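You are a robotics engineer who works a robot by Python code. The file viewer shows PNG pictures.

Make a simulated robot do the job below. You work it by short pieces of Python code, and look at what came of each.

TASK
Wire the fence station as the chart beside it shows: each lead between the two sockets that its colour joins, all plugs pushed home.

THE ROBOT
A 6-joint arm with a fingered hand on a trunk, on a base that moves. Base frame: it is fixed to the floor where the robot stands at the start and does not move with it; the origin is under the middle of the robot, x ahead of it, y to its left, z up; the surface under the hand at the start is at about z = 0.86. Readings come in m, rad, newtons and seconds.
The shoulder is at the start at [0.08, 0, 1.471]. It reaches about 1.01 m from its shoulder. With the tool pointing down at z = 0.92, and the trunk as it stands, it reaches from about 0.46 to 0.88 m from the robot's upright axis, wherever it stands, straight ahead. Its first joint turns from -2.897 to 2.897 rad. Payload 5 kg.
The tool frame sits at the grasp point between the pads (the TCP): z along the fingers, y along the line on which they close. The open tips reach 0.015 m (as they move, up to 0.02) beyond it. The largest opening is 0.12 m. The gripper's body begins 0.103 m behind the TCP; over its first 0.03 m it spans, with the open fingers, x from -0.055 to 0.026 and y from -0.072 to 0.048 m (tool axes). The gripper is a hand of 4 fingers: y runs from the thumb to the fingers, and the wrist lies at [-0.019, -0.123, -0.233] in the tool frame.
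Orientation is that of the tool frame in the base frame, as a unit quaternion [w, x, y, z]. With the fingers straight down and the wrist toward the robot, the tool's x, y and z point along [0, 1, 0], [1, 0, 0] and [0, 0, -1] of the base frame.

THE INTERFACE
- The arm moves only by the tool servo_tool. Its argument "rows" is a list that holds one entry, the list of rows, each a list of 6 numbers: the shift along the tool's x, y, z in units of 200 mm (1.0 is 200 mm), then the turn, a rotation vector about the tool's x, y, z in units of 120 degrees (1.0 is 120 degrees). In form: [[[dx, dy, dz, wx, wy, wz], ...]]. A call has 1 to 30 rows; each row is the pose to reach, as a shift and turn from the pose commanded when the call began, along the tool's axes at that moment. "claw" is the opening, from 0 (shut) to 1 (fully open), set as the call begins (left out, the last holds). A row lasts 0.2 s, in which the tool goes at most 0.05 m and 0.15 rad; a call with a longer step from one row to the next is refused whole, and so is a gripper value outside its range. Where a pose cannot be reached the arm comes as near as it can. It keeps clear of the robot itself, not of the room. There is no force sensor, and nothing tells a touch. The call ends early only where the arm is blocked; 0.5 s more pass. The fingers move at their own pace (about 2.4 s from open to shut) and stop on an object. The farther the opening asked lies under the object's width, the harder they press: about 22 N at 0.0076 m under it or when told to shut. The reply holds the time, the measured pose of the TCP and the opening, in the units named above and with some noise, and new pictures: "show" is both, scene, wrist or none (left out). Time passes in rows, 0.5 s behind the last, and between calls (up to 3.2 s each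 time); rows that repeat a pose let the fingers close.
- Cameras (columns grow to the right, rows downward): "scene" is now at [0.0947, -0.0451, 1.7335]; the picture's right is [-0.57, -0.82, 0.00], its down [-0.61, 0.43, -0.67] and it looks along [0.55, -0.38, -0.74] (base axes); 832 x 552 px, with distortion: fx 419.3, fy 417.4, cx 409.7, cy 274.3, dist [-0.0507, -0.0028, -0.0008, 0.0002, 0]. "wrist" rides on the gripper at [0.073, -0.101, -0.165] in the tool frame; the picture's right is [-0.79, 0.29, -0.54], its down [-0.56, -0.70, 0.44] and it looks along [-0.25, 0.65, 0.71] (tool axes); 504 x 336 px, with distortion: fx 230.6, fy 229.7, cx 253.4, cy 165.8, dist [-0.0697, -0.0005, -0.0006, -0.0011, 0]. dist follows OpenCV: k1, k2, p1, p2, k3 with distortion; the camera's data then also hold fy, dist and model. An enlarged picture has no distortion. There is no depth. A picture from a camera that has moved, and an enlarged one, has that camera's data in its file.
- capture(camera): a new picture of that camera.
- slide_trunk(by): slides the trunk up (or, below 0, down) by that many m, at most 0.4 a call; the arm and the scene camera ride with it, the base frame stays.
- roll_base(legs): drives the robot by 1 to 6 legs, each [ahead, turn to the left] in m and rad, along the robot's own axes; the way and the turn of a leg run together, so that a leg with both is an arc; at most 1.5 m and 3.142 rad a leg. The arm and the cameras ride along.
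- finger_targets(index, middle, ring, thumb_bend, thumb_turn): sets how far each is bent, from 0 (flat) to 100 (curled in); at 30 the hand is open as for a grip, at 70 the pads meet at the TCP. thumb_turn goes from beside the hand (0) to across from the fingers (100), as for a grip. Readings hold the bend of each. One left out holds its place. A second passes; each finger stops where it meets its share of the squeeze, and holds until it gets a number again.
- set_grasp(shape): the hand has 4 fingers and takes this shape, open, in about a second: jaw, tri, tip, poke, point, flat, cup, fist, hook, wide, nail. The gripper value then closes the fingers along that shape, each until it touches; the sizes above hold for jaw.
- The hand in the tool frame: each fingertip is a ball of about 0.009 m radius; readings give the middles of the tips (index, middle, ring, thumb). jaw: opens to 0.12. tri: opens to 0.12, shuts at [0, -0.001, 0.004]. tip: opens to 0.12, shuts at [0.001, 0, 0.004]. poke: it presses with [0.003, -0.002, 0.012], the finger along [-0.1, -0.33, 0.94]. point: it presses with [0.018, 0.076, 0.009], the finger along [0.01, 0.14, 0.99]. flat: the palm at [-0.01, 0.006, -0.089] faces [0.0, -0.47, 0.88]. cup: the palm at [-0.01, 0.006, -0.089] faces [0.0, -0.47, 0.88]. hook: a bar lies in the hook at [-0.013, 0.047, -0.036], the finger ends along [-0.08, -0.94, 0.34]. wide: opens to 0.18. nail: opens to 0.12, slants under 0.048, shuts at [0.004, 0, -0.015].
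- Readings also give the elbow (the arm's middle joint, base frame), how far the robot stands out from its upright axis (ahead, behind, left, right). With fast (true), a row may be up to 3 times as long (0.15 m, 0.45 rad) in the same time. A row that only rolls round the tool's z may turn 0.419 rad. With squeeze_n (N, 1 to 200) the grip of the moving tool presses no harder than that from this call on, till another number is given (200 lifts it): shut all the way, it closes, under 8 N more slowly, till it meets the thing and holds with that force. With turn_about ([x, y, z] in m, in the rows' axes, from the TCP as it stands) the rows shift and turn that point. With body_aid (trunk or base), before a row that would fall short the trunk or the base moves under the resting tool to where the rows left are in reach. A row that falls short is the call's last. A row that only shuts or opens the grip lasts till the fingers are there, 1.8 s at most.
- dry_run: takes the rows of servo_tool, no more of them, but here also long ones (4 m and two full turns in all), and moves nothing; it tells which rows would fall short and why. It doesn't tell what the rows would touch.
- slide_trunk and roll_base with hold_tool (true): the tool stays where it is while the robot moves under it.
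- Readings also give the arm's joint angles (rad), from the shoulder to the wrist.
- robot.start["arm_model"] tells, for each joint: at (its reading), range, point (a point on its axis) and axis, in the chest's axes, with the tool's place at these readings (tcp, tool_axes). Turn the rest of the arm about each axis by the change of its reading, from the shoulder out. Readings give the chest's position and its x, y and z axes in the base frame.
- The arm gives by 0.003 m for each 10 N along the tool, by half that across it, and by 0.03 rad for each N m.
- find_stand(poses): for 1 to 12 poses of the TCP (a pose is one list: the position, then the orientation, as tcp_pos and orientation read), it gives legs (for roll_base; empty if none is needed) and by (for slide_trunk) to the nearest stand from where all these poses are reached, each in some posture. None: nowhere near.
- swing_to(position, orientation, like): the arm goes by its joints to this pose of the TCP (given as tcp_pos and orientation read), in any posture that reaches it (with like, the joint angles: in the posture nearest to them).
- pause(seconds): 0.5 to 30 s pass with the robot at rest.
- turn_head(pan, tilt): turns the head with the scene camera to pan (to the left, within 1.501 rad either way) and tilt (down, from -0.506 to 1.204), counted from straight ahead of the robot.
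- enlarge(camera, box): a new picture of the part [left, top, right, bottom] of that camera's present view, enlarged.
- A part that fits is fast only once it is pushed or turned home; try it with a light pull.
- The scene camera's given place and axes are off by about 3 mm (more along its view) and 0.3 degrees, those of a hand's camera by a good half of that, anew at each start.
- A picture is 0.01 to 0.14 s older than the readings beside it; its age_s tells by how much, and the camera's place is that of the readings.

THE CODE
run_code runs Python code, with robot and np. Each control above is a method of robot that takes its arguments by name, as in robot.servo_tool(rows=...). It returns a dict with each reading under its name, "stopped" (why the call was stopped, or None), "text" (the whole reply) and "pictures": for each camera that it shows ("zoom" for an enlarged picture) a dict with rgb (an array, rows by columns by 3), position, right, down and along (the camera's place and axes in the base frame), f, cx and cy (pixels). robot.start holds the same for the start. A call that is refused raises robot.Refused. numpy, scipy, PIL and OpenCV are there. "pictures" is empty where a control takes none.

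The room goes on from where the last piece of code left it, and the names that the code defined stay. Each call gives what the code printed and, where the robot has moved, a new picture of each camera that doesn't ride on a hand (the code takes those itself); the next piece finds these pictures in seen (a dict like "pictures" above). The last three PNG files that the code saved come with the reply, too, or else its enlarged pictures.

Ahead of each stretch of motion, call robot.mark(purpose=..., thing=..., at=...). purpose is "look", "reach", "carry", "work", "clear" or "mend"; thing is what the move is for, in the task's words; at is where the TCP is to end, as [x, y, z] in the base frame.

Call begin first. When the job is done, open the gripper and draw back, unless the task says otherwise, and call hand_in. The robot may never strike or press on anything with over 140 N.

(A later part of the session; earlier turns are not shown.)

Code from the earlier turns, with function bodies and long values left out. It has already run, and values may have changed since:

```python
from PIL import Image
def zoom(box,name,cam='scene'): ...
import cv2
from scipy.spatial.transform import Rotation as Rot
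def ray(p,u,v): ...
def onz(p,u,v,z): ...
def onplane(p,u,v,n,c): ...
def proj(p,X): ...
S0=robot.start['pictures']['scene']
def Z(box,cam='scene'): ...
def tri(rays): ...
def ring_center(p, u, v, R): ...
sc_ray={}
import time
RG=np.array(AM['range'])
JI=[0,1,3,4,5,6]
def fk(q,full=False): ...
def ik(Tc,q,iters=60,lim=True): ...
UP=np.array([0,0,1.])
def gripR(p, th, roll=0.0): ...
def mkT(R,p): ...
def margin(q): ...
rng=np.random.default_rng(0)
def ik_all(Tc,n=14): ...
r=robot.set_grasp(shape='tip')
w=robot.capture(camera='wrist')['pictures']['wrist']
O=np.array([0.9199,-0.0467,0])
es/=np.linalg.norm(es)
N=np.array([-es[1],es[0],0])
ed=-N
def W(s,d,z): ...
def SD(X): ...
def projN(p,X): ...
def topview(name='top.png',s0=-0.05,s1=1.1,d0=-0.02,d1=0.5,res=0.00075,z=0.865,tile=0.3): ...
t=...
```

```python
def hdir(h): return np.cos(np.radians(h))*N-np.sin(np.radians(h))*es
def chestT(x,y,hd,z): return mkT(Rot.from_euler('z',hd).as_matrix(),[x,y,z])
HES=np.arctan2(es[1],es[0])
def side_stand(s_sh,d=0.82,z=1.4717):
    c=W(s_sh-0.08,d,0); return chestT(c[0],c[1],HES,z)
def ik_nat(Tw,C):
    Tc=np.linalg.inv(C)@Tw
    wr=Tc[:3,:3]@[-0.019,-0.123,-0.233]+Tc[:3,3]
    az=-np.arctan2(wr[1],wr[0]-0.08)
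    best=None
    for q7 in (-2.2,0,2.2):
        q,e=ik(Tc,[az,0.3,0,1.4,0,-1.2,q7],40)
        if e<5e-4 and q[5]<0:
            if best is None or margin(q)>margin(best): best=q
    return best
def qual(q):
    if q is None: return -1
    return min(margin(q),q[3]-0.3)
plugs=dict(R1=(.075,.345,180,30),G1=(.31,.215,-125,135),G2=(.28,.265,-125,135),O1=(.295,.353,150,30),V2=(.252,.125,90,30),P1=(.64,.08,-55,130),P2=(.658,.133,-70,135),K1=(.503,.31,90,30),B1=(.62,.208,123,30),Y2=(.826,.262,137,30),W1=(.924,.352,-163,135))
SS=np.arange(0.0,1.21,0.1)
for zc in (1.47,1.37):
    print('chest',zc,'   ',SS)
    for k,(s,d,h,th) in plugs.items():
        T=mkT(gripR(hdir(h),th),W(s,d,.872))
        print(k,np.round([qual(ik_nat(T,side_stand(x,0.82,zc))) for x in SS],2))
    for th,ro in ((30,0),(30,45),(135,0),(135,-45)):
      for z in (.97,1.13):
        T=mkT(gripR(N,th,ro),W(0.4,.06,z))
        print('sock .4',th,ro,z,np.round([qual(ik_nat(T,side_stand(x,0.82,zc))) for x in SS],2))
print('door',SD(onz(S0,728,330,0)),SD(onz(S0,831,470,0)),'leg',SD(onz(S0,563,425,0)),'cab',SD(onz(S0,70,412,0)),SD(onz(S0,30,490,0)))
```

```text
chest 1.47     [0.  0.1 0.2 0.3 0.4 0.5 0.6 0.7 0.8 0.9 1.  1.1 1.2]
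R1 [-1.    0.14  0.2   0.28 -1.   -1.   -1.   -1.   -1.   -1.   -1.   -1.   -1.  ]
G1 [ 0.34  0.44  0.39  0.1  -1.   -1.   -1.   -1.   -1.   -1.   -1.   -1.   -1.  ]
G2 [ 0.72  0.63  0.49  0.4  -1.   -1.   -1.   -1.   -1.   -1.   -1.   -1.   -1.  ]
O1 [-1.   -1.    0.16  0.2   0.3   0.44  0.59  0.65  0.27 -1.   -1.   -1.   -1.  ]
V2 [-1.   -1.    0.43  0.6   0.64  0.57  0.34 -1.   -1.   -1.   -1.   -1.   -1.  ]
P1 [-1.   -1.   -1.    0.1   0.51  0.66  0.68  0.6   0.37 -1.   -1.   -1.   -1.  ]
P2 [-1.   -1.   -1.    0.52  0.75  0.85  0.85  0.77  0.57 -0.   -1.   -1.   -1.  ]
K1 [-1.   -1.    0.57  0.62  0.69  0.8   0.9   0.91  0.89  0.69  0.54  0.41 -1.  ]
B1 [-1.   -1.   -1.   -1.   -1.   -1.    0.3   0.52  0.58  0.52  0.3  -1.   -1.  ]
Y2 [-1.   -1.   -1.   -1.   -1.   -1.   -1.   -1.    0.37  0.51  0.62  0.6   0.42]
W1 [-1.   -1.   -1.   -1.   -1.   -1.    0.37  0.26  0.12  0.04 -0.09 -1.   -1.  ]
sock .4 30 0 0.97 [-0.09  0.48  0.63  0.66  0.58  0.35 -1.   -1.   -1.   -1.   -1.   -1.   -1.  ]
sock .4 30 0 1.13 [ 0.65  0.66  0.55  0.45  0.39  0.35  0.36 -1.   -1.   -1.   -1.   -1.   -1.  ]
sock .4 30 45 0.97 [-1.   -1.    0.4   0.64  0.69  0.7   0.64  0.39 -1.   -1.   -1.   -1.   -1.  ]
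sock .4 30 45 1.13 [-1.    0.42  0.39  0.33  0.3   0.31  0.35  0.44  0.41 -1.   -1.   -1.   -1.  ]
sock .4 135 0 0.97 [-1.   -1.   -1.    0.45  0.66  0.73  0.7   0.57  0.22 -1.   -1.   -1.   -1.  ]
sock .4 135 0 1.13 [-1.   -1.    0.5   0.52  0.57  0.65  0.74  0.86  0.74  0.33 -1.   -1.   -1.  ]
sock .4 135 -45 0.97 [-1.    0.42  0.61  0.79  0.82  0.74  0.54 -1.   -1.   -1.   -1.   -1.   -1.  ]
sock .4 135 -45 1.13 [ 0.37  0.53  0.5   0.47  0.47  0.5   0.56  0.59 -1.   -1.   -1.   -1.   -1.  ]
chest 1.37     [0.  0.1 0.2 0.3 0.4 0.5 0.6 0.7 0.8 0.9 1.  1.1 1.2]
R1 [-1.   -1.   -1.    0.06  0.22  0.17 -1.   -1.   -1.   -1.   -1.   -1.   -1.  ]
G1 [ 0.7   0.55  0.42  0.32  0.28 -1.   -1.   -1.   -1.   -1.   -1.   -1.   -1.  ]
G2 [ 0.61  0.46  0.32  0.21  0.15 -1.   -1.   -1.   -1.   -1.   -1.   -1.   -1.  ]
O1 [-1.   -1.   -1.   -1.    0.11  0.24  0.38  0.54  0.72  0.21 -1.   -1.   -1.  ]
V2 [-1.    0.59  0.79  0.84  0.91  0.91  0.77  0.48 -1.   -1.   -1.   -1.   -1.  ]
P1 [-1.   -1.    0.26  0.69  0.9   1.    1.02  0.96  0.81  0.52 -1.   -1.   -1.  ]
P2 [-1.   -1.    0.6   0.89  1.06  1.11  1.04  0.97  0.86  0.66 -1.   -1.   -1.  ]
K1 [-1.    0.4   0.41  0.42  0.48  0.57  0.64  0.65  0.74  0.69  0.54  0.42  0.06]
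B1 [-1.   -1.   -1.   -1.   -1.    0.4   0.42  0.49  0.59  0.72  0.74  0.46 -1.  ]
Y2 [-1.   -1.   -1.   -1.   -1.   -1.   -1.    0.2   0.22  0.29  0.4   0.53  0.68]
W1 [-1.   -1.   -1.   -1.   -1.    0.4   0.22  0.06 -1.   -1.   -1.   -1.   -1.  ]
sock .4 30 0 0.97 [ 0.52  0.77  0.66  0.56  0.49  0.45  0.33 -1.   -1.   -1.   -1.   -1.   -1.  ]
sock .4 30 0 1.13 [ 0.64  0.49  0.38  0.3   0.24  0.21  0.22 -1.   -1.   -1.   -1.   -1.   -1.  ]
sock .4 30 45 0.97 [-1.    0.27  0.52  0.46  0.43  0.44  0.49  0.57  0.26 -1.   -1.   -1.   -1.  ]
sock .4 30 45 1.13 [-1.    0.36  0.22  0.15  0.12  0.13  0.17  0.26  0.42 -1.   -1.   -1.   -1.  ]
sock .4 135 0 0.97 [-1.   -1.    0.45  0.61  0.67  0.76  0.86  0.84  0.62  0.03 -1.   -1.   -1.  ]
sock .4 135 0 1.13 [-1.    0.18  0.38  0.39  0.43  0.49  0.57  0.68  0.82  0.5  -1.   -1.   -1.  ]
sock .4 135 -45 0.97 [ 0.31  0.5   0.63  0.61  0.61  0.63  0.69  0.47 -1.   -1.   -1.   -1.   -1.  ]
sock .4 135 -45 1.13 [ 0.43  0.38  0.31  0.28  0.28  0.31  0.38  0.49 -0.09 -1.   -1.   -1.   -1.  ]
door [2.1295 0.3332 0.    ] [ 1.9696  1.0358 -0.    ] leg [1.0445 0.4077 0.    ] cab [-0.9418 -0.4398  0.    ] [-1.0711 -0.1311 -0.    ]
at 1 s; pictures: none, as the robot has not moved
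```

```python
from scipy.ndimage import map_coordinates
from scipy.optimize import least_squares
SOCK={}
for k,(o,d) in sc_ray.items():
    t=(0.05-SD(o)[1])/(d@ed); SOCK[k]=o+t*d
def zoom_at(cam,P,X,half):
    # enlarged picture about world point X with half-size (m); P = present full picture
    u,v,z=projN(P,np.array(X,float)); H,Wd=P['rgb'].shape[:2]
    if z<0.03 or not(3<u<Wd-3 and 3<v<H-3): return None
    h=max(P['f']*half/z,H/12.)
    w=h*Wd/H
    box=[max(u-w,0),max(v-h,0),min(u+w,Wd-1),min(v+h,H-1)]
    return Z(box,cam)
def rectify(p,X,e1,e2,half,res):
    g=np.arange(-half,half+res/2,res)
    G=np.array(X)+g[None,:,None]*e1+g[:,None,None]*e2
    u,v,_=projN(p,G)
    return cv2.remap(p['rgb'],u.astype(np.float32),v.astype(np.float32),cv2.INTER_CUBIC),g
def fit_ring(im,res,R=0.0075,search=0.012):
    f=cv2.GaussianBlur(im.astype(np.float32),(0,0),1.2)
    gx=cv2.Sobel(f,cv2.CV_32F,1,0);gy=cv2.Sobel(f,cv2.CV_32F,0,1)
    Rp=R/res;n=int(Rp+5);yy,xx=np.mgrid[-n:n+1,-n:n+1];rr=np.hypot(xx,yy)+1e-6
    k=np.exp(-(rr-Rp)**2/4)
    sc=np.zeros(im.shape[:2])
    mag=np.sqrt((gx**2+gy**2).sum(2,keepdims=True));cap=np.percentile(mag,93)+1e-3;w=1/np.maximum(mag,cap)
    for c in range(3):
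        sc+=(cv2.filter2D(gx[...,c]*w[...,0],-1,(k*xx/rr).astype(np.float32))+cv2.filter2D(gy[...,c]*w[...,0],-1,(k*yy/rr).astype(np.float32)))**2
    c0=(im.shape[0]-1)/2;Y,X=np.mgrid[:im.shape[0],:im.shape[1]]
    sc[np.hypot(X-c0,Y-c0)>search/res]=0
    iy,ix=np.unravel_index(sc.argmax(),sc.shape);c=np.array([ix,iy,Rp],float)
    for it in range(2):
        pts=[];gs=[]
        for a in np.linspace(0,2*np.pi,60,endpoint=False):
            r=np.linspace(c[2]-0.0014/res,c[2]+0.0014/res,29)
            prof=np.stack([map_coordinates(f[...,j],[c[1]+r*np.sin(a),c[0]+r*np.cos(a)],order=1) for j in range(3)],1)
            g=np.linalg.norm(np.gradient(prof,axis=0),axis=1);wv=np.maximum(g-0.5*g.max(),0)+1e-9
            r_=(r*wv).sum()/wv.sum();pts.append([c[0]+r_*np.cos(a),c[1]+r_*np.sin(a)]);gs.append(g.max())
        pts=np.array(pts)
        s=least_squares(lambda c:np.hypot(*(pts-c[:2]).T)-c[2],c,loss='soft_l1',f_scale=0.5);c=s.x
    return c,np.mean(np.abs(s.fun))*res,np.percentile(gs,15)/(np.median(gs)+1e-6)
def see_sock(cam,P,X,search=0.012):
    zp=zoom_at(cam,P,X,0.025)
    if zp is None: return None
    res=0.0002;im,g=rectify(zp,X,es,-UP,0.024,res)
    c,err,ql=fit_ring(im,res,search=search)
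    Xs=np.array(X)+(g[0]+c[0]*res)*es-(g[0]+c[1]*res)*UP
    im=im.copy();cv2.circle(im,(int(c[0]*16),int(c[1]*16)),int(c[2]*16),(0,255,0),1,cv2.LINE_AA,4)
    Rc=np.column_stack([zp['right'],zp['down'],zp['along']]);xc=np.linalg.solve(Rc,Xs-zp['position'])
    return dict(cam=cam,pos=np.array(zp['position']),R=Rc,xy=xc[:2]/xc[2],X=Xs,r=c[2]*res,err=err,ql=ql,im=im)
def sheet(ims,name,cols=6):
    ims=list(ims);h=max(i.shape[0] for i in ims);w=max(i.shape[1] for i in ims)
    rows=(len(ims)+cols-1)//cols;out=np.zeros((rows*h,min(cols,len(ims))*w,3),np.uint8)
    for i,m in enumerate(ims): out[i//cols*h:i//cols*h+m.shape[0],i%cols*w:i%cols*w+m.shape[1]]=m
    Image.fromarray(out).save(name)
OBS=[];STAND=0;SHOT=0
def cap(cam): return robot.capture(camera=cam)['pictures'][cam]
def survey(cam,keys=None,search=0.012,verbose=False,P=None):
    global SHOT
    P=P or cap(cam);out=[];SHOT+=1
    for k in (keys or SOCK):
        o=see_sock(cam,P,SOCK[k],search)
        if o is None: continue
        o.update(k=k,stand=STAND,shot=SHOT);good=o['err']<0.00013 and abs(o['r']-0.0075)<0.0005 and o['ql']>0.3
        if verbose: print(cam,k,SD(o['X']),'r %.2f err %.3f q %.2f'%(o['r']*1e3,o['err']*1e3,o['ql']),good)
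        o['good']=good;out.append(o)
    return out
a=survey('scene',verbose=True);b=survey('wrist',verbose=True)
sheet([o['im'] for o in a+b],'s.png',7)
```

```text
scene OUT [0.0453 0.05   1.1297] r 7.50 err 0.015 q 0.88 True
scene SUN [0.1663 0.05   1.1301] r 7.52 err 0.050 q 0.92 True
scene R+ [0.2149 0.05   1.1304] r 7.55 err 0.026 q 0.95 True
scene R- [0.2631 0.05   1.1306] r 7.59 err 0.025 q 0.95 True
scene LOAD [0.3115 0.05   1.1307] r 7.54 err 0.028 q 0.95 True
scene B+ [0.0451 0.05   0.9675] r 7.65 err 0.037 q 0.88 True
scene B- [0.0937 0.05   0.9677] r 7.65 err 0.039 q 0.90 True
scene ROD [0.1764 0.05   0.9682] r 7.54 err 0.043 q 0.89 True
scene IN [0.2621 0.05   0.9688] r 7.47 err 0.046 q 0.92 True
scene A [0.3106 0.05   0.9689] r 7.51 err 0.020 q 0.95 True
scene B [0.3589 0.05   0.969 ] r 7.58 err 0.024 q 0.94 True
scene C [0.4073 0.05   0.9693] r 7.51 err 0.019 q 0.94 True
scene 12V [0.4331 0.05   1.1312] r 7.62 err 0.021 q 0.94 True
scene EARTH [0.4814 0.05   1.1314] r 7.66 err 0.024 q 0.91 True
scene FENCE [0.5294 0.05   1.1315] r 7.60 err 0.033 q 0.91 True
scene MARES [0.4887 0.05   0.9699] r 7.98 err 0.042 q 0.91 True
scene PONY [0.537 0.05  0.97 ] r 8.01 err 0.029 q 0.88 False
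scene HENS [0.585  0.05   0.9701] r 7.98 err 0.053 q 0.87 True
wrist SUN [0.1721 0.05   1.1304] r 7.41 err 0.029 q 0.95 True
wrist R+ [0.22   0.05   1.1303] r 7.44 err 0.017 q 0.95 True
wrist R- [0.2676 0.05   1.1302] r 7.48 err 0.027 q 0.97 True
wrist LOAD [0.3153 0.05   1.1302] r 7.42 err 0.017 q 0.95 True
wrist B+ [0.0522 0.05   0.9707] r 7.54 err 0.015 q 0.97 True
wrist B- [0.1001 0.05   0.9707] r 7.53 err 0.012 q 0.97 True
wrist ROD [0.179  0.05   0.9812] r 7.03 err 0.473 q 0.34 False
wrist IN [0.2602 0.05   0.9666] r 7.62 err 0.403 q 0.72 False
wrist A [0.3171 0.05   0.971 ] r 7.67 err 0.330 q 0.75 False
wrist B [0.355  0.05   0.9614] r 7.35 err 0.532 q 0.75 False
wrist C [0.4165 0.05   0.9674] r 7.42 err 0.420 q 0.78 False
wrist MARES [0.4852 0.05   0.9681] r 7.47 err 0.431 q 0.75 False
wrist PONY [0.5419 0.05   0.9636] r 7.46 err 0.451 q 0.65 False
wrist HENS [0.5799 0.05   0.9812] r 7.45 err 0.464 q 0.60 False
at 1 s; pictures: s.png
```

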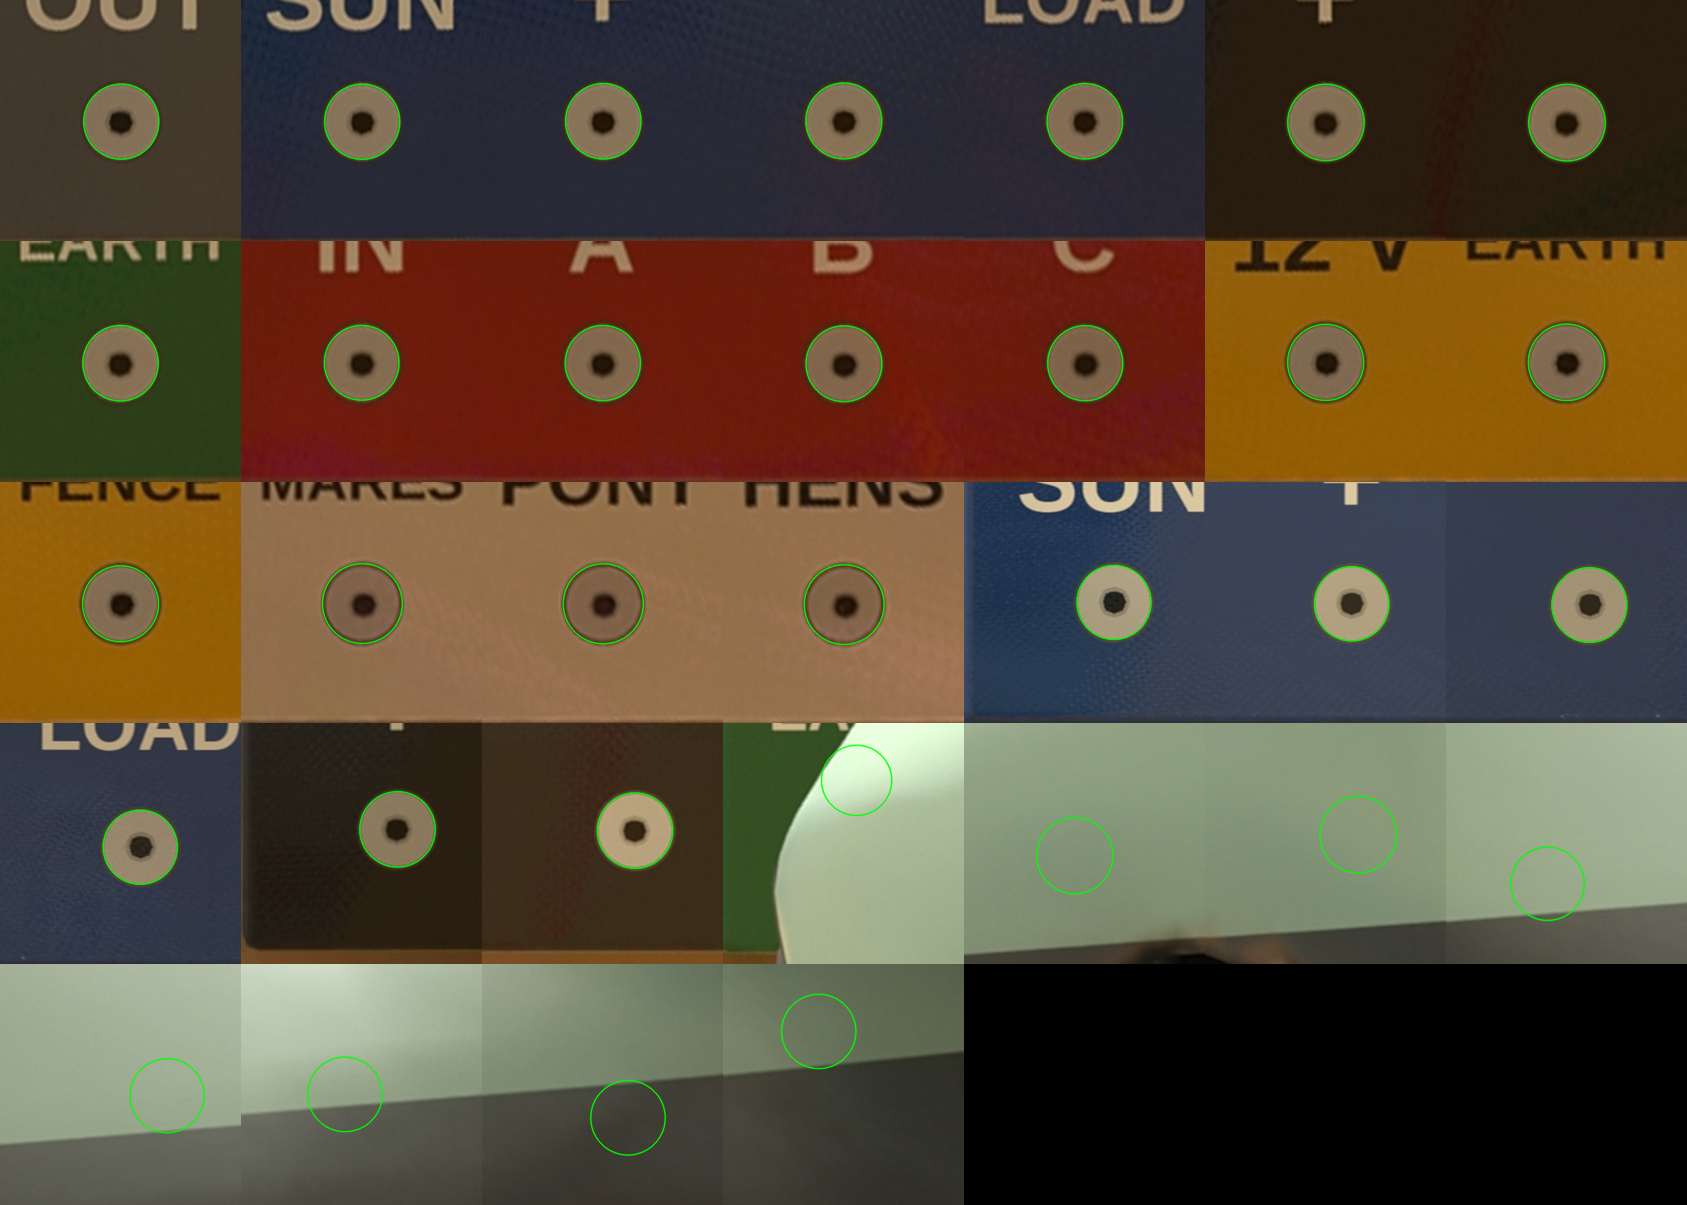

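```python
OBS+=[o for o in a+b if o['err']<0.0001]
LAST={}
def rec(r,show=True):
    LAST.update({k:v for k,v in r.items() if k not in('pictures',)})
    if show: print('t',r.get('time'),'stop',r['stopped'],'tcp',SD(r['tcp_pos']),'open',r['opening'],'q',r['joint angles'])
    return r
def curT(r=None):
    r=r or LAST;q=r['orientation'];return mkT(Rot.from_quat([q[1],q[2],q[3],q[0]]).as_matrix(),r['tcp_pos'])
def curC(r=None):
    r=r or LAST;return mkT(Rot.from_matrix(np.array(r['chest axes']).T).as_matrix(),r['chest position'])
rec(r)
robot.mark(purpose='reach',thing='purple lead (take a stand side-on to the table)',at=[0.567,-0.134,0.978])
Rr=0.105
r=rec(robot.roll_base(legs=[[0,-0.5],[Rr*1.293,-1.293]],hold_tool=True)); print(r['text'])
r=rec(robot.turn_head(pan=1.45,tilt=0.84)); print(SD(r['chest position']),np.degrees(r['robot x, y, heading'][2]-HES))
```

```text
t 0.9 stop None tcp [0.1633 0.325  0.9776] open 0.116 q [0.398, 0.112, 0.0, 1.993, 0.236, -1.501, -0.34]
t 16.1 stop None tcp [0.1584 0.325  0.9765] open 0.116 q [-1.897, 0.152, 0.0, 1.943, -0.063, -1.45, 0.086]
time: 16.1
tcp_pos: [0.568, -0.1294, 0.9765]
orientation: [0.001, 0.705, 0.709, -0.001]
opening: 0.116
shape: tip
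bend: [32.0, 93.0, 95.0, 30.0, 97.0]
fingertips: [[-0.0002, 0.0641, 0.005], [-0.0125, -0.0039, -0.0564], [-0.0328, -0.0095, -0.066], [0.0007, -0.0697, 0.0019]]
joint angles: [-1.897, 0.152, 0.0, 1.943, -0.063, -1.45, 0.086]
elbow: [0.1339, -0.1819, 1.0733]
trunk travel left (down, up): [-0.75, 0.09]
robot x, y, heading: [0.0529, -0.1153, -1.79]
stands out: [0.296, 0.296, 0.583, 0.338]
chest position: [0.0511, -0.1138, 1.4707]
chest axes: [[-0.22, -0.9755, 0.0003], [0.9755, -0.22, -0.0002], [0.0003, 0.0003, 1.0]]
head pan, tilt: [-0.609, 0.84]
t 18.4 stop None tcp [0.1586 0.3251 0.9765] open 0.116 q [-1.897, 0.152, 0.0, 1.943, -0.063, -1.45, 0.086]
[0.2576 0.8327 1.4707] 0.19530617332123779
at 18 s; pictures: scene
```

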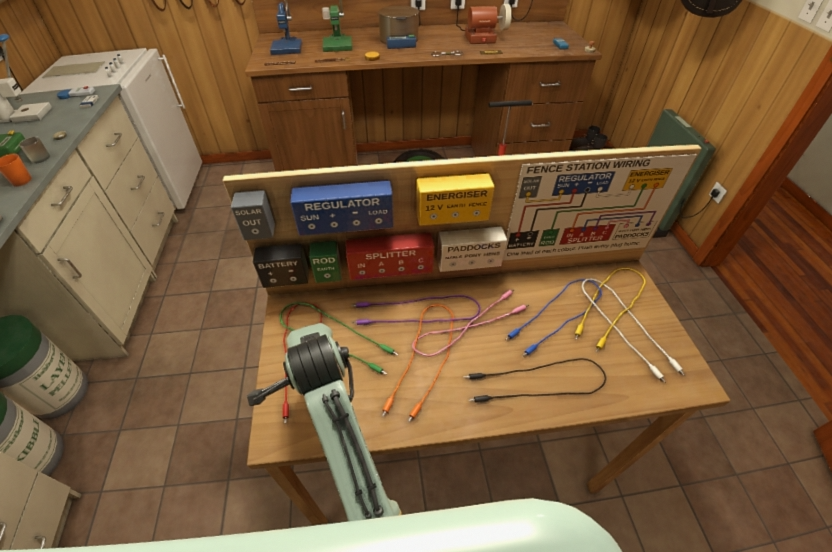

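```python
STAND=1
for i in range(3):
    P=cap('wrist');print(P['position'],P['along'],P['right'])
for i in range(2):
    P=cap('scene');print(P['position'],P['along'],P['right'])
a=survey('scene',verbose=False);b=survey('wrist',verbose=False)
for o in a+b:
    if o['err']<0.0001: OBS.append(o);print(o['cam'],o['k'],SD(o['X']))
BOX={'OUT':(0,0,1),'SUN':(1,0,1),'R+':(1,1,1),'R-':(1,2,1),'LOAD':(1,3,1),'12V':(2,0,1),'EARTH':(2,1,1),'FENCE':(2,2,1),'B+':(3,0,0),'B-':(3,1,0),'ROD':(4,0,0),'IN':(5,0,0),'A':(5,1,0),'B':(5,2,0),'C':(5,3,0),'MARES':(6,0,0),'PONY':(6,1,0),'HENS':(6,2,0)}
O0=O.copy();HES0=HES
def unpack(x,ns,nshot):
    return dict(scene=x[0:6],wrist=x[6:12],box=x[12:19],sp=x[19],z=x[20:22],st=x[22:22+3*ns].reshape(ns,3),sh=x[22+3*ns:].reshape(nshot,3))
def sockpos(m,k,st):
    b,i,row=BOX[k];ox,oy,a=m['st'][st];e=np.array([np.cos(HES0+a),np.sin(HES0+a),0]);n=np.array([-e[1],e[0],0])
    c=O0+0.3*np.array([np.cos(HES0),np.sin(HES0),0])+[ox,oy,0]
    return c+(m['box'][b]+i*m['sp']-0.3)*e-0.05*n+m['z'][row]*UP
def bundle(verbose=True,tie=0.0015):
    global M
    ns=STAND+1;shots=sorted({o['shot'] for o in OBS});si={s:i for i,s in enumerate(shots)}
    x0=np.r_[np.zeros(12),[.048,.168,.435,.048,.178,.264,.49],.048,.97,1.13,np.zeros(3*ns+3*len(shots))]
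    def res(x):
        m=unpack(x,ns,len(shots));out=[]
        Rc={c:Rot.from_rotvec(m[c][:3]).as_matrix() for c in('scene','wrist')}
        Rs=Rot.from_rotvec(m['sh']).as_matrix()
        for o in OBS:
            xc=Rs[si[o['shot']]].T@Rc[o['cam']].T@(np.linalg.solve(o['R'],sockpos(m,o['k'],o['stand'])-o['pos'])-m[o['cam']][3:])
            out+=list((xc[:2]-o['xy']*xc[2])/0.00012)
        out+=list(m['scene']/[.004,.004,.004,.003,.003,.004])+list(m['wrist']/[.0025,.0025,.0025,.0017,.0017,.0025])
        out+=[(m['box'][0]-0.048)/1e-4]+list(m['sh'].ravel()/0.0006)
        out+=list((np.diff(m['st'],axis=0)/[tie,tie,tie]).ravel())
        return np.array(out)
    s=least_squares(res,x0,loss='soft_l1',x_scale=1e-3);M=unpack(s.x,ns,len(shots))
    if verbose:
        cov=np.linalg.inv(s.jac.T@s.jac);sd=unpack(np.sqrt(np.diag(cov)),ns,len(shots))
        for k in M:
            if k!='sh':print(k,np.round(M[k]*1e3,2).tolist(),'+-',np.round(sd[k]*1e3,2).tolist())
        print('rms mm',np.sqrt(np.mean(s.fun[:2*len(OBS)]**2))*0.12,'shots rms mrad',np.sqrt(np.mean(M['sh']**2))*1e3)
    for k in SOCK: SOCK[k]=sockpos(M,k,STAND)
bundle()
```

```text
[ 0.4672 -0.0571  1.142 ] [ 0.6543 -0.2503 -0.7136] [ 0.2926 -0.7863  0.5441]
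[ 0.4672 -0.0571  1.142 ] [ 0.6543 -0.2503 -0.7136] [ 0.2926 -0.7863  0.5441]
[ 0.4672 -0.0571  1.142 ] [ 0.6543 -0.2503 -0.7136] [ 0.2926 -0.7863  0.5441]
[ 0.119  -0.1701  1.7335] [ 0.63   -0.2234 -0.7437] [-0.3341 -0.9425  0.    ]
[ 0.119  -0.1701  1.7335] [ 0.63   -0.2234 -0.7437] [-0.3341 -0.9425  0.    ]
scene OUT [0.0451 0.05   1.1285]
scene SUN [0.1664 0.05   1.1291]
scene R+ [0.2151 0.05   1.1293]
scene R- [0.2635 0.05   1.1297]
scene LOAD [0.3121 0.05   1.1298]
scene B+ [0.0451 0.05   0.966 ]
scene B- [0.0936 0.05   0.9663]
scene ROD [0.1767 0.05   0.967 ]
scene IN [0.2627 0.05   0.9674]
scene A [0.3112 0.05   0.9677]
scene B [0.3597 0.05   0.9681]
scene C [0.4082 0.05   0.9685]
scene 12V [0.434  0.05   1.1305]
scene EARTH [0.4824 0.05   1.1309]
scene FENCE [0.5306 0.05   1.1311]
scene MARES [0.4897 0.05   0.9689]
scene PONY [0.5381 0.05   0.969 ]
scene HENS [0.5863 0.05   0.9696]
wrist SUN [0.1725 0.05   1.129 ]
wrist R+ [0.2204 0.05   1.1289]
wrist R- [0.2682 0.05   1.1288]
wrist LOAD [0.316  0.05   1.1286]
wrist B+ [0.0523 0.05   0.9691]
wrist B- [0.1002 0.05   0.9691]
scene [2.25, 0.52, 1.82, 3.14, -0.57, 2.87] +- [1.47, 1.99, 2.12, 2.61, 2.04, 4.83]
wrist [-0.71, 0.93, -1.42, -1.33, -0.28, -3.22] +- [2.31, 2.13, 1.85, 1.7, 1.5, 3.33]
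box [48.0, 168.68, 435.36, 47.91, 178.77, 264.43, 490.9] +- [0.1, 0.99, 3.16, 0.18, 1.09, 1.78, 3.62]
sp 48.33 +- 0.39
z [970.15, 1131.44] +- [4.08, 3.27]
st [[1.06, -2.71, 3.55], [0.58, -2.87, 3.43]] +- [[4.26, 1.87, 2.93], [4.27, 1.75, 2.93]]
rms mm 0.0512218132203586 shots rms mrad 0.7044297303399016
at 18 s; pictures: 100_zoom.png, 101_zoom.png, 102_zoom.png
```

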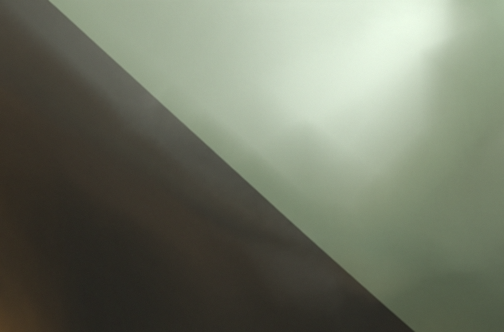

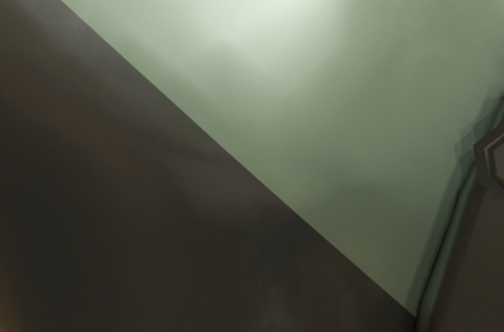

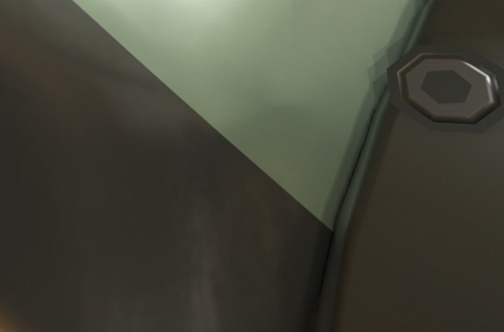

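```python
def cal(p,cam):
    # picture with the calibrated camera mount
    p=dict(p);R=np.column_stack([p['right'],p['down'],p['along']]);R=Rot.from_matrix(R).as_matrix()
    p['position']=np.array(p['position'])+R@M[cam][3:];R=R@Rot.from_rotvec(M[cam][:3]).as_matrix()
    p['right'],p['down'],p['along']=R.T;return p
def setframe():
    global O,es,N,ed
    ox,oy,a=M['st'][STAND];es=np.array([np.cos(HES0+a),np.sin(HES0+a),0]);N=np.array([-es[1],es[0],0]);ed=-N
    O=O0+0.3*np.array([np.cos(HES0),np.sin(HES0),0])+[ox,oy,0]-0.3*es
setframe()
Pw=cap('wrist');Ps=cap('scene')
X=W(.078,.347,.867)
zw=cal(zoom_at('wrist',Pw,X,0.03),'wrist');zs=cal(zoom_at('scene',Ps,X,0.03),'scene')
ia,g=rectify(zw,X,ed,-es,0.045,0.0001);ib,g=rectify(zs,X,ed,-es,0.045,0.0001)
sheet([ia,ib],'s.png',2)
Image.fromarray(zw['rgb']).resize((1008,664)).save('w.png')
```

```text
at 18 s; pictures: s.png, w.png
```

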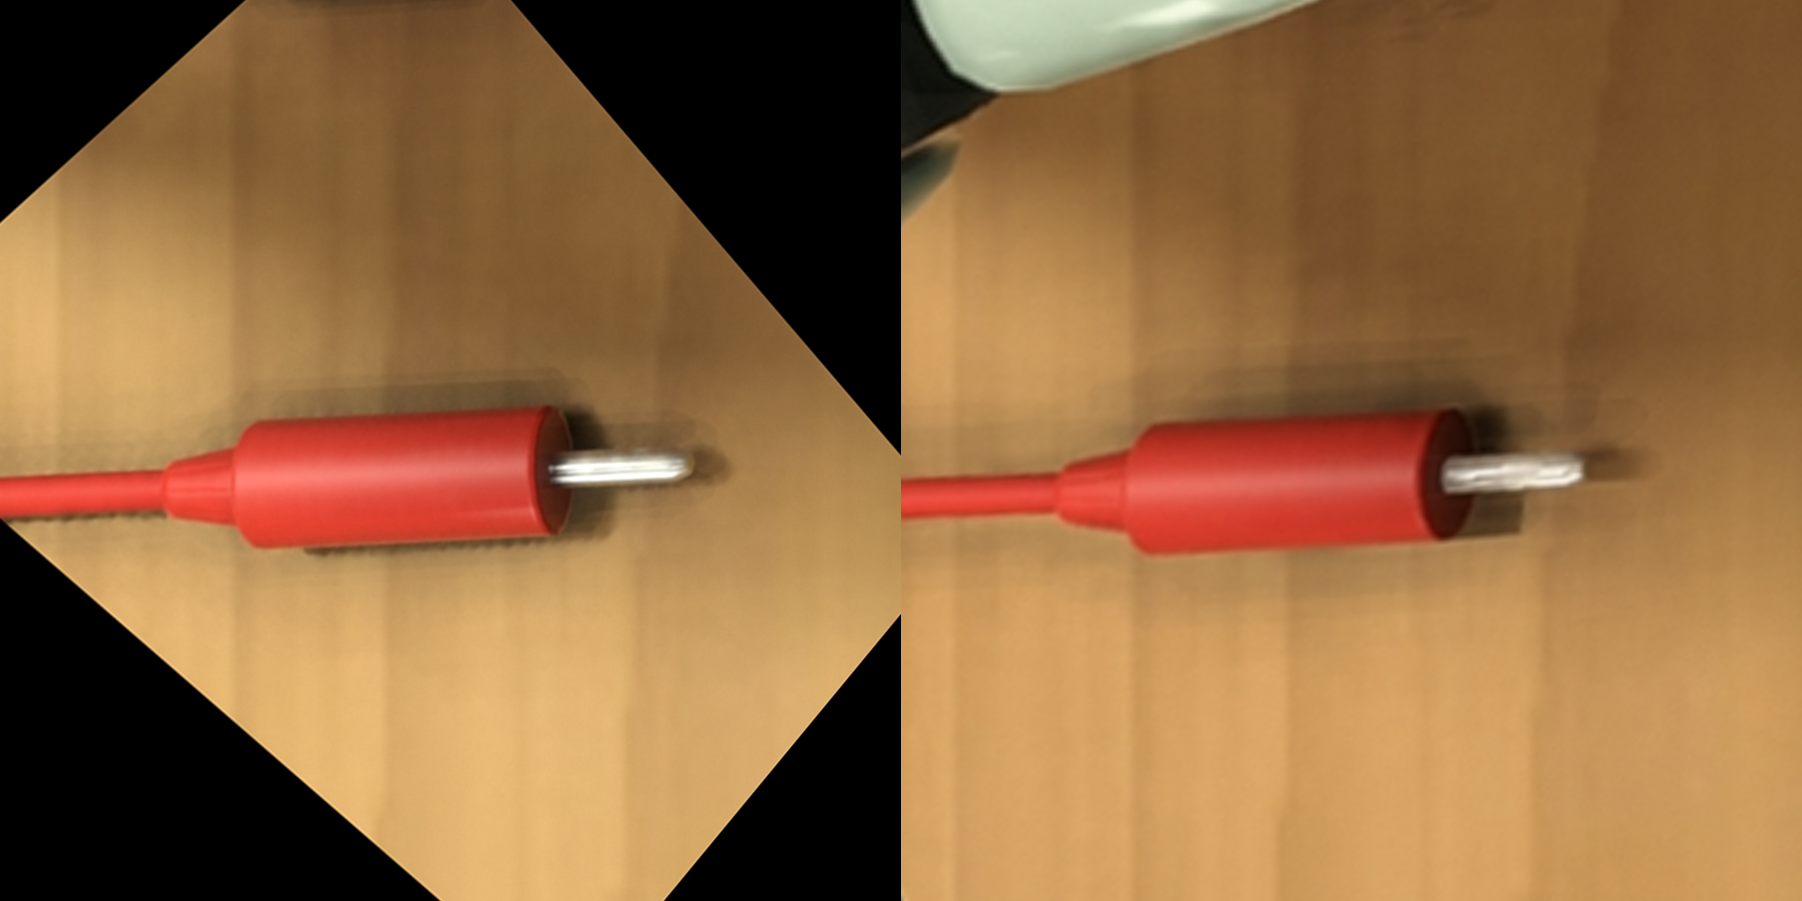

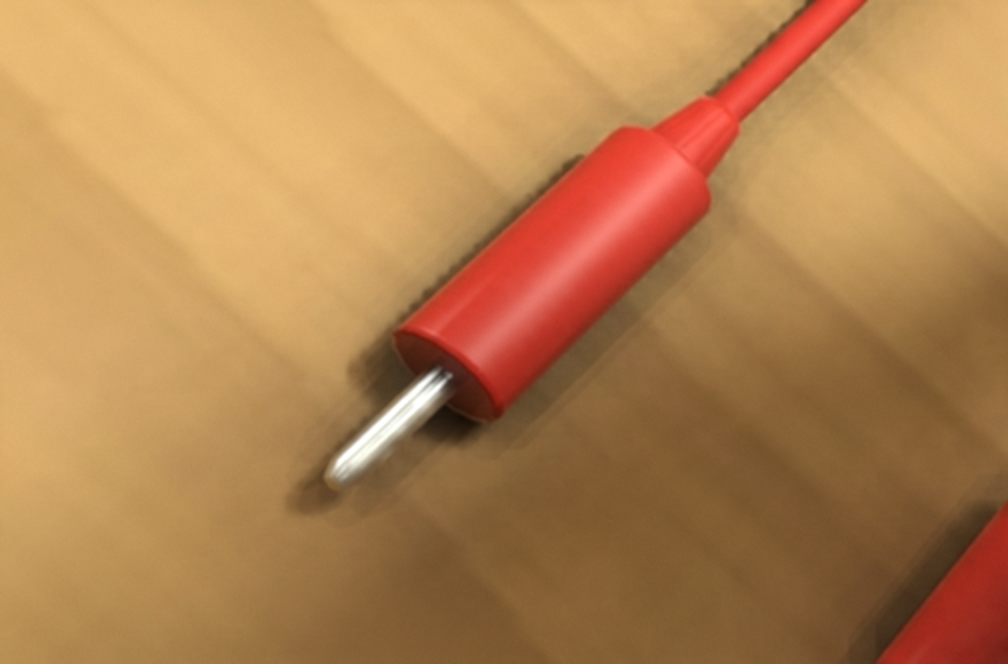

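```python
RB,LB,LP,RP=0.0064,0.030,0.014,0.002
def unit(v): v=np.array(v,float);return v/np.linalg.norm(v)
def plug_pts(F,a,c):
    v=unit(F-0.01*a-c);n=unit(np.cross(a,v));m=np.cross(n,a)   # m: away from the camera, across the axis
    P=[];Nn=[];L=[]
    for sg in(1,-1):
        for t in np.linspace(-LB+.002,-.002,14): P.append(F+t*a+sg*RB*n);Nn.append(sg*n);L.append(0)
        t0=0.002+max(0,(v@a))/max(abs(v@m),.2)*RB
        for t in np.linspace(min(t0,0.010),LP-.003,8): P.append(F+t*a+sg*RP*0.95*n);Nn.append(sg*n);L.append(1)
        t1=0.0015+max(0,-(v@a))/max(abs(v@m),.2)*RB
        for t in np.linspace(min(t1,.006),.007,3): P.append(F-(LB+t)*a+sg*(0.0038-t/0.008*0.0012)*n);Nn.append(sg*n);L.append(2)
    sg=-1 if v@a>0 else 1
    ap=unit(a-v*(a@v))
    for ph in np.radians([-65,-50,-35,35,50,65]):
        e=np.cos(ph)*m*sg+np.sin(ph)*n;tg=np.cross(a,e);nn=unit(np.cross(tg,v))
        P.append(F+(RB-.0002)*e);Nn.append(nn*np.sign(nn@ap));L.append(3)
    for ph in np.radians([-62,-50,50,62]):
        e=-np.cos(ph)*m*sg+np.sin(ph)*n;tg=np.cross(a,e);nn=unit(np.cross(tg,v))
        P.append(F-LB*a+(RB-.0004)*e);Nn.append(-nn*np.sign(nn@ap));L.append(4)
    for ph in np.radians([-30,0,30]):
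        e=np.cos(ph)*ap+np.sin(ph)*n;P.append(F+(LP-.0016)*a+.0016*e);Nn.append(e);L.append(5)
    return np.array(P),np.array(Nn),np.array(L)
def prep(p,X):
    z=(X-p['position'])@p['along'];mm=p['f']*0.001/z
    f=cv2.GaussianBlur(cv2.cvtColor(p['rgb'],cv2.COLOR_RGB2LAB).astype(np.float32)*np.array([0.6,1.5,1.5],np.float32),(0,0),max(0.8,0.16*mm))
    return dict(p=p,gx=cv2.Sobel(f,cv2.CV_32F,1,0)/8*mm,gy=cv2.Sobel(f,cv2.CV_32F,0,1)/8*mm,mm=mm)
def dgrad(V,u,v,nx,ny):
    sh=u.shape;u=u.reshape(-1,sh[-1]).astype(np.float32);v=v.reshape(-1,sh[-1]).astype(np.float32)
    gx=cv2.remap(V['gx'],u,v,cv2.INTER_LINEAR).reshape(sh+(3,));gy=cv2.remap(V['gy'],u,v,cv2.INTER_LINEAR).reshape(sh+(3,))
    a=np.linalg.norm(gx*nx[...,None]+gy*ny[...,None],axis=-1);b=np.linalg.norm(-gx*ny[...,None]+gy*nx[...,None],axis=-1)
    return np.maximum(a-1.0*b,0)
def img_pts(p,F,a):
    P,Nn,L=plug_pts(F,a,p['position']);u,v,_=projN(p,P);u2,v2,_=projN(p,P+1e-4*Nn);h=np.hypot(u2-u,v2-v)
    return u,v,(u2-u)/h,(v2-v)/h,L
def coarse(V,F,a,nrm,rt=0.006,ra=15,piv=0.015):
    # search in the plane with normal nrm
    best=(-1,);C=F-piv*a;e1=unit(a-nrm*(a@nrm));e2=np.cross(nrm,e1);g=np.arange(-rt,rt+1e-9,0.0004)
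    D=(g[:,None,None]*e1+g[None,:,None]*e2).reshape(-1,3)
    for an in np.arange(-ra,ra+.1,1.5):
        a2=Rot.from_rotvec(nrm*np.radians(an)).apply(a);F2=C+piv*a2
        P,Nn,L=plug_pts(F2,a2,V['p']['position']);_,_,nx,ny,_=img_pts(V['p'],F2,a2)
        u,v,_=projN(V['p'],P[None]+D[:,None]);w=np.array([1,1,1,2,2,2.])[L]
        s=(np.minimum(dgrad(V,u,v,nx[None],ny[None]),30)*w).sum(1)/w.sum();i=s.argmax()
        if s[i]>best[0]:best=(s[i],F2+D[i],a2)
    return best
def fit_plug(views,F,a,prior=None,win=(1.0,0.7,0.5),dims=False):
    for wv in win:
        meas=[]
        for V in views:
            u,v,nx,ny,L=img_pts(V['p'],F,a);k=np.linspace(-wv,wv,31)*V['mm']
            g=dgrad(V,u[:,None]+k*nx[:,None],v[:,None]+k*ny[:,None],nx[:,None],ny[:,None])
            i=g.argmax(1);gm=g.max(1);w=np.maximum(g-0.6*gm[:,None],0)*(np.abs(np.arange(31)-i[:,None])<=0.35/wv*15)+1e-9;off=(w*k).sum(1)/w.sum(1)
            ok=(gm>10)&(i>0)&(i<30)
            if 'mask' in V: ok&=V['mask'](u,v,L)
            meas.append((u+off*nx,v+off*ny,nx,ny,ok,L))
        b1=unit(np.cross(a,[.3,.5,.8]));b2=np.cross(a,b1)
        def res(x):
            F2=F+x[:3]*1e-3;a2=unit(a+(x[3]*b1+x[4]*b2)*0.03);out=[]
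            for V,(mu,mv,nx,ny,ok,L) in zip(views,meas):
                u,v,_,_,_=img_pts(V['p'],F2,a2);out+=list((((u-mu)*nx+(v-mv)*ny)/V['mm']/0.15*V.get('w',1))[ok])
            nd=len(out);out=np.array(out);out=np.sign(out)*np.sqrt(np.log1p(out**2))
            return np.r_[out,prior(F2,a2) if prior else [],x*0.02]
        s=least_squares(res,np.zeros(5),diff_step=None,max_nfev=40);F=F+s.x[:3]*1e-3;a=unit(a+(s.x[3]*b1+s.x[4]*b2)*0.03)
    ims=[];info=[]
    for V,(mu,mv,nx,ny,ok,L) in zip(views,meas):
        u,v,_,_,_=img_pts(V['p'],F,a);e=((mu-u)*nx+(mv-v)*ny)/V['mm'];inl=ok&(np.abs(e)<0.35)
        info.append([(int(inl[L==l].sum()),round(float(e[inl&(L==l)].mean()),2) if inl[L==l].any() else None) for l in range(6)])
        cu,cv_,_=projN(V['p'],F-0.008*a);sc=560/(76*V['mm']);A=np.array([[sc,0,280-sc*cu],[0,sc,280-sc*cv_]])
        im=cv2.warpAffine(V['p']['rgb'],A,(560,560),flags=cv2.INTER_CUBIC)
        for x,y,o in zip(u,v,inl): cv2.circle(im,(int((A[0,0]*x+A[0,2])*16),int((A[1,1]*y+A[1,2])*16)),24,(0,255,255) if o else (255,0,255),-1,cv2.LINE_AA,4)
        ims.append(im)
    return F,a,ims,info
ZT=0.86
def head_of(a): return np.degrees(np.arctan2(-a@es,a@N))
def view(cam,X,half=0.04,P=None):
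    P=P or cap(cam);z=zoom_at(cam,P,X,half)
    return None if z is None else prep(cal(z,cam),X)
def table_plug(s,d,h,cams=('scene',),rt=0.007,ra=15,zsig=0.0003,F=None,a=None):
    if F is None: a=hdir(h);F=W(s,d,ZT+RB)+0.015*a
    Vs=[v for v in(view(c,F-0.01*a) for c in cams) if v is not None]
    sc,F,a=coarse(Vs[0],F,a,UP,rt,ra)
    F,a,ims,info=fit_plug(Vs,F,a,lambda F,a:[(F[2]-0.015*a[2]-ZT-RB)/zsig,a[2]/0.01],win=(1.5,1.0,0.7,0.5) if len(Vs)>1 else (1.0,0.7,0.5))
    print('plug mid',SD(F-0.015*a),'head %.1f'%head_of(a),'pitch %.1f'%np.degrees(np.arcsin(a[2])),'score %.1f'%sc,info)
    return F,a,ims
F,a,i1=table_plug(.078,.347,180,('wrist',));F,a,i2=table_plug(.078,.347,180,('scene',))
FV,aV,i3=table_plug(.252,.125,90);_,_,i4=table_plug(.252,.072,90)
sheet(i1+i2+i3+i4,'s.png',2)
```

```text
plug mid [0.0752 0.3422 0.8663] head -176.6 pitch -0.1 score 25.3 [[(28, -0.01), (10, -0.22), (4, 0.2), (5, -0.05), (4, -0.04), (2, 0.04)]]
plug mid [0.0747 0.3415 0.8664] head -176.7 pitch 0.1 score 25.8 [[(28, -0.04), (10, -0.15), (4, 0.26), (3, -0.04), (4, -0.03), (0, None)]]
plug mid [0.2526 0.1285 0.8664] head 83.4 pitch 0.1 score 20.2 [[(16, 0.03), (16, -0.11), (4, 0.03), (4, 0.04), (3, 0.01), (0, None)]]
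plug mid [0.2538 0.0692 0.8664] head 86.4 pitch 0.1 score 18.6 [[(23, 0.02), (8, -0.06), (3, 0.02), (6, -0.03), (2, 0.02), (1, 0.11)]]
at 18 s; pictures: s.png
```

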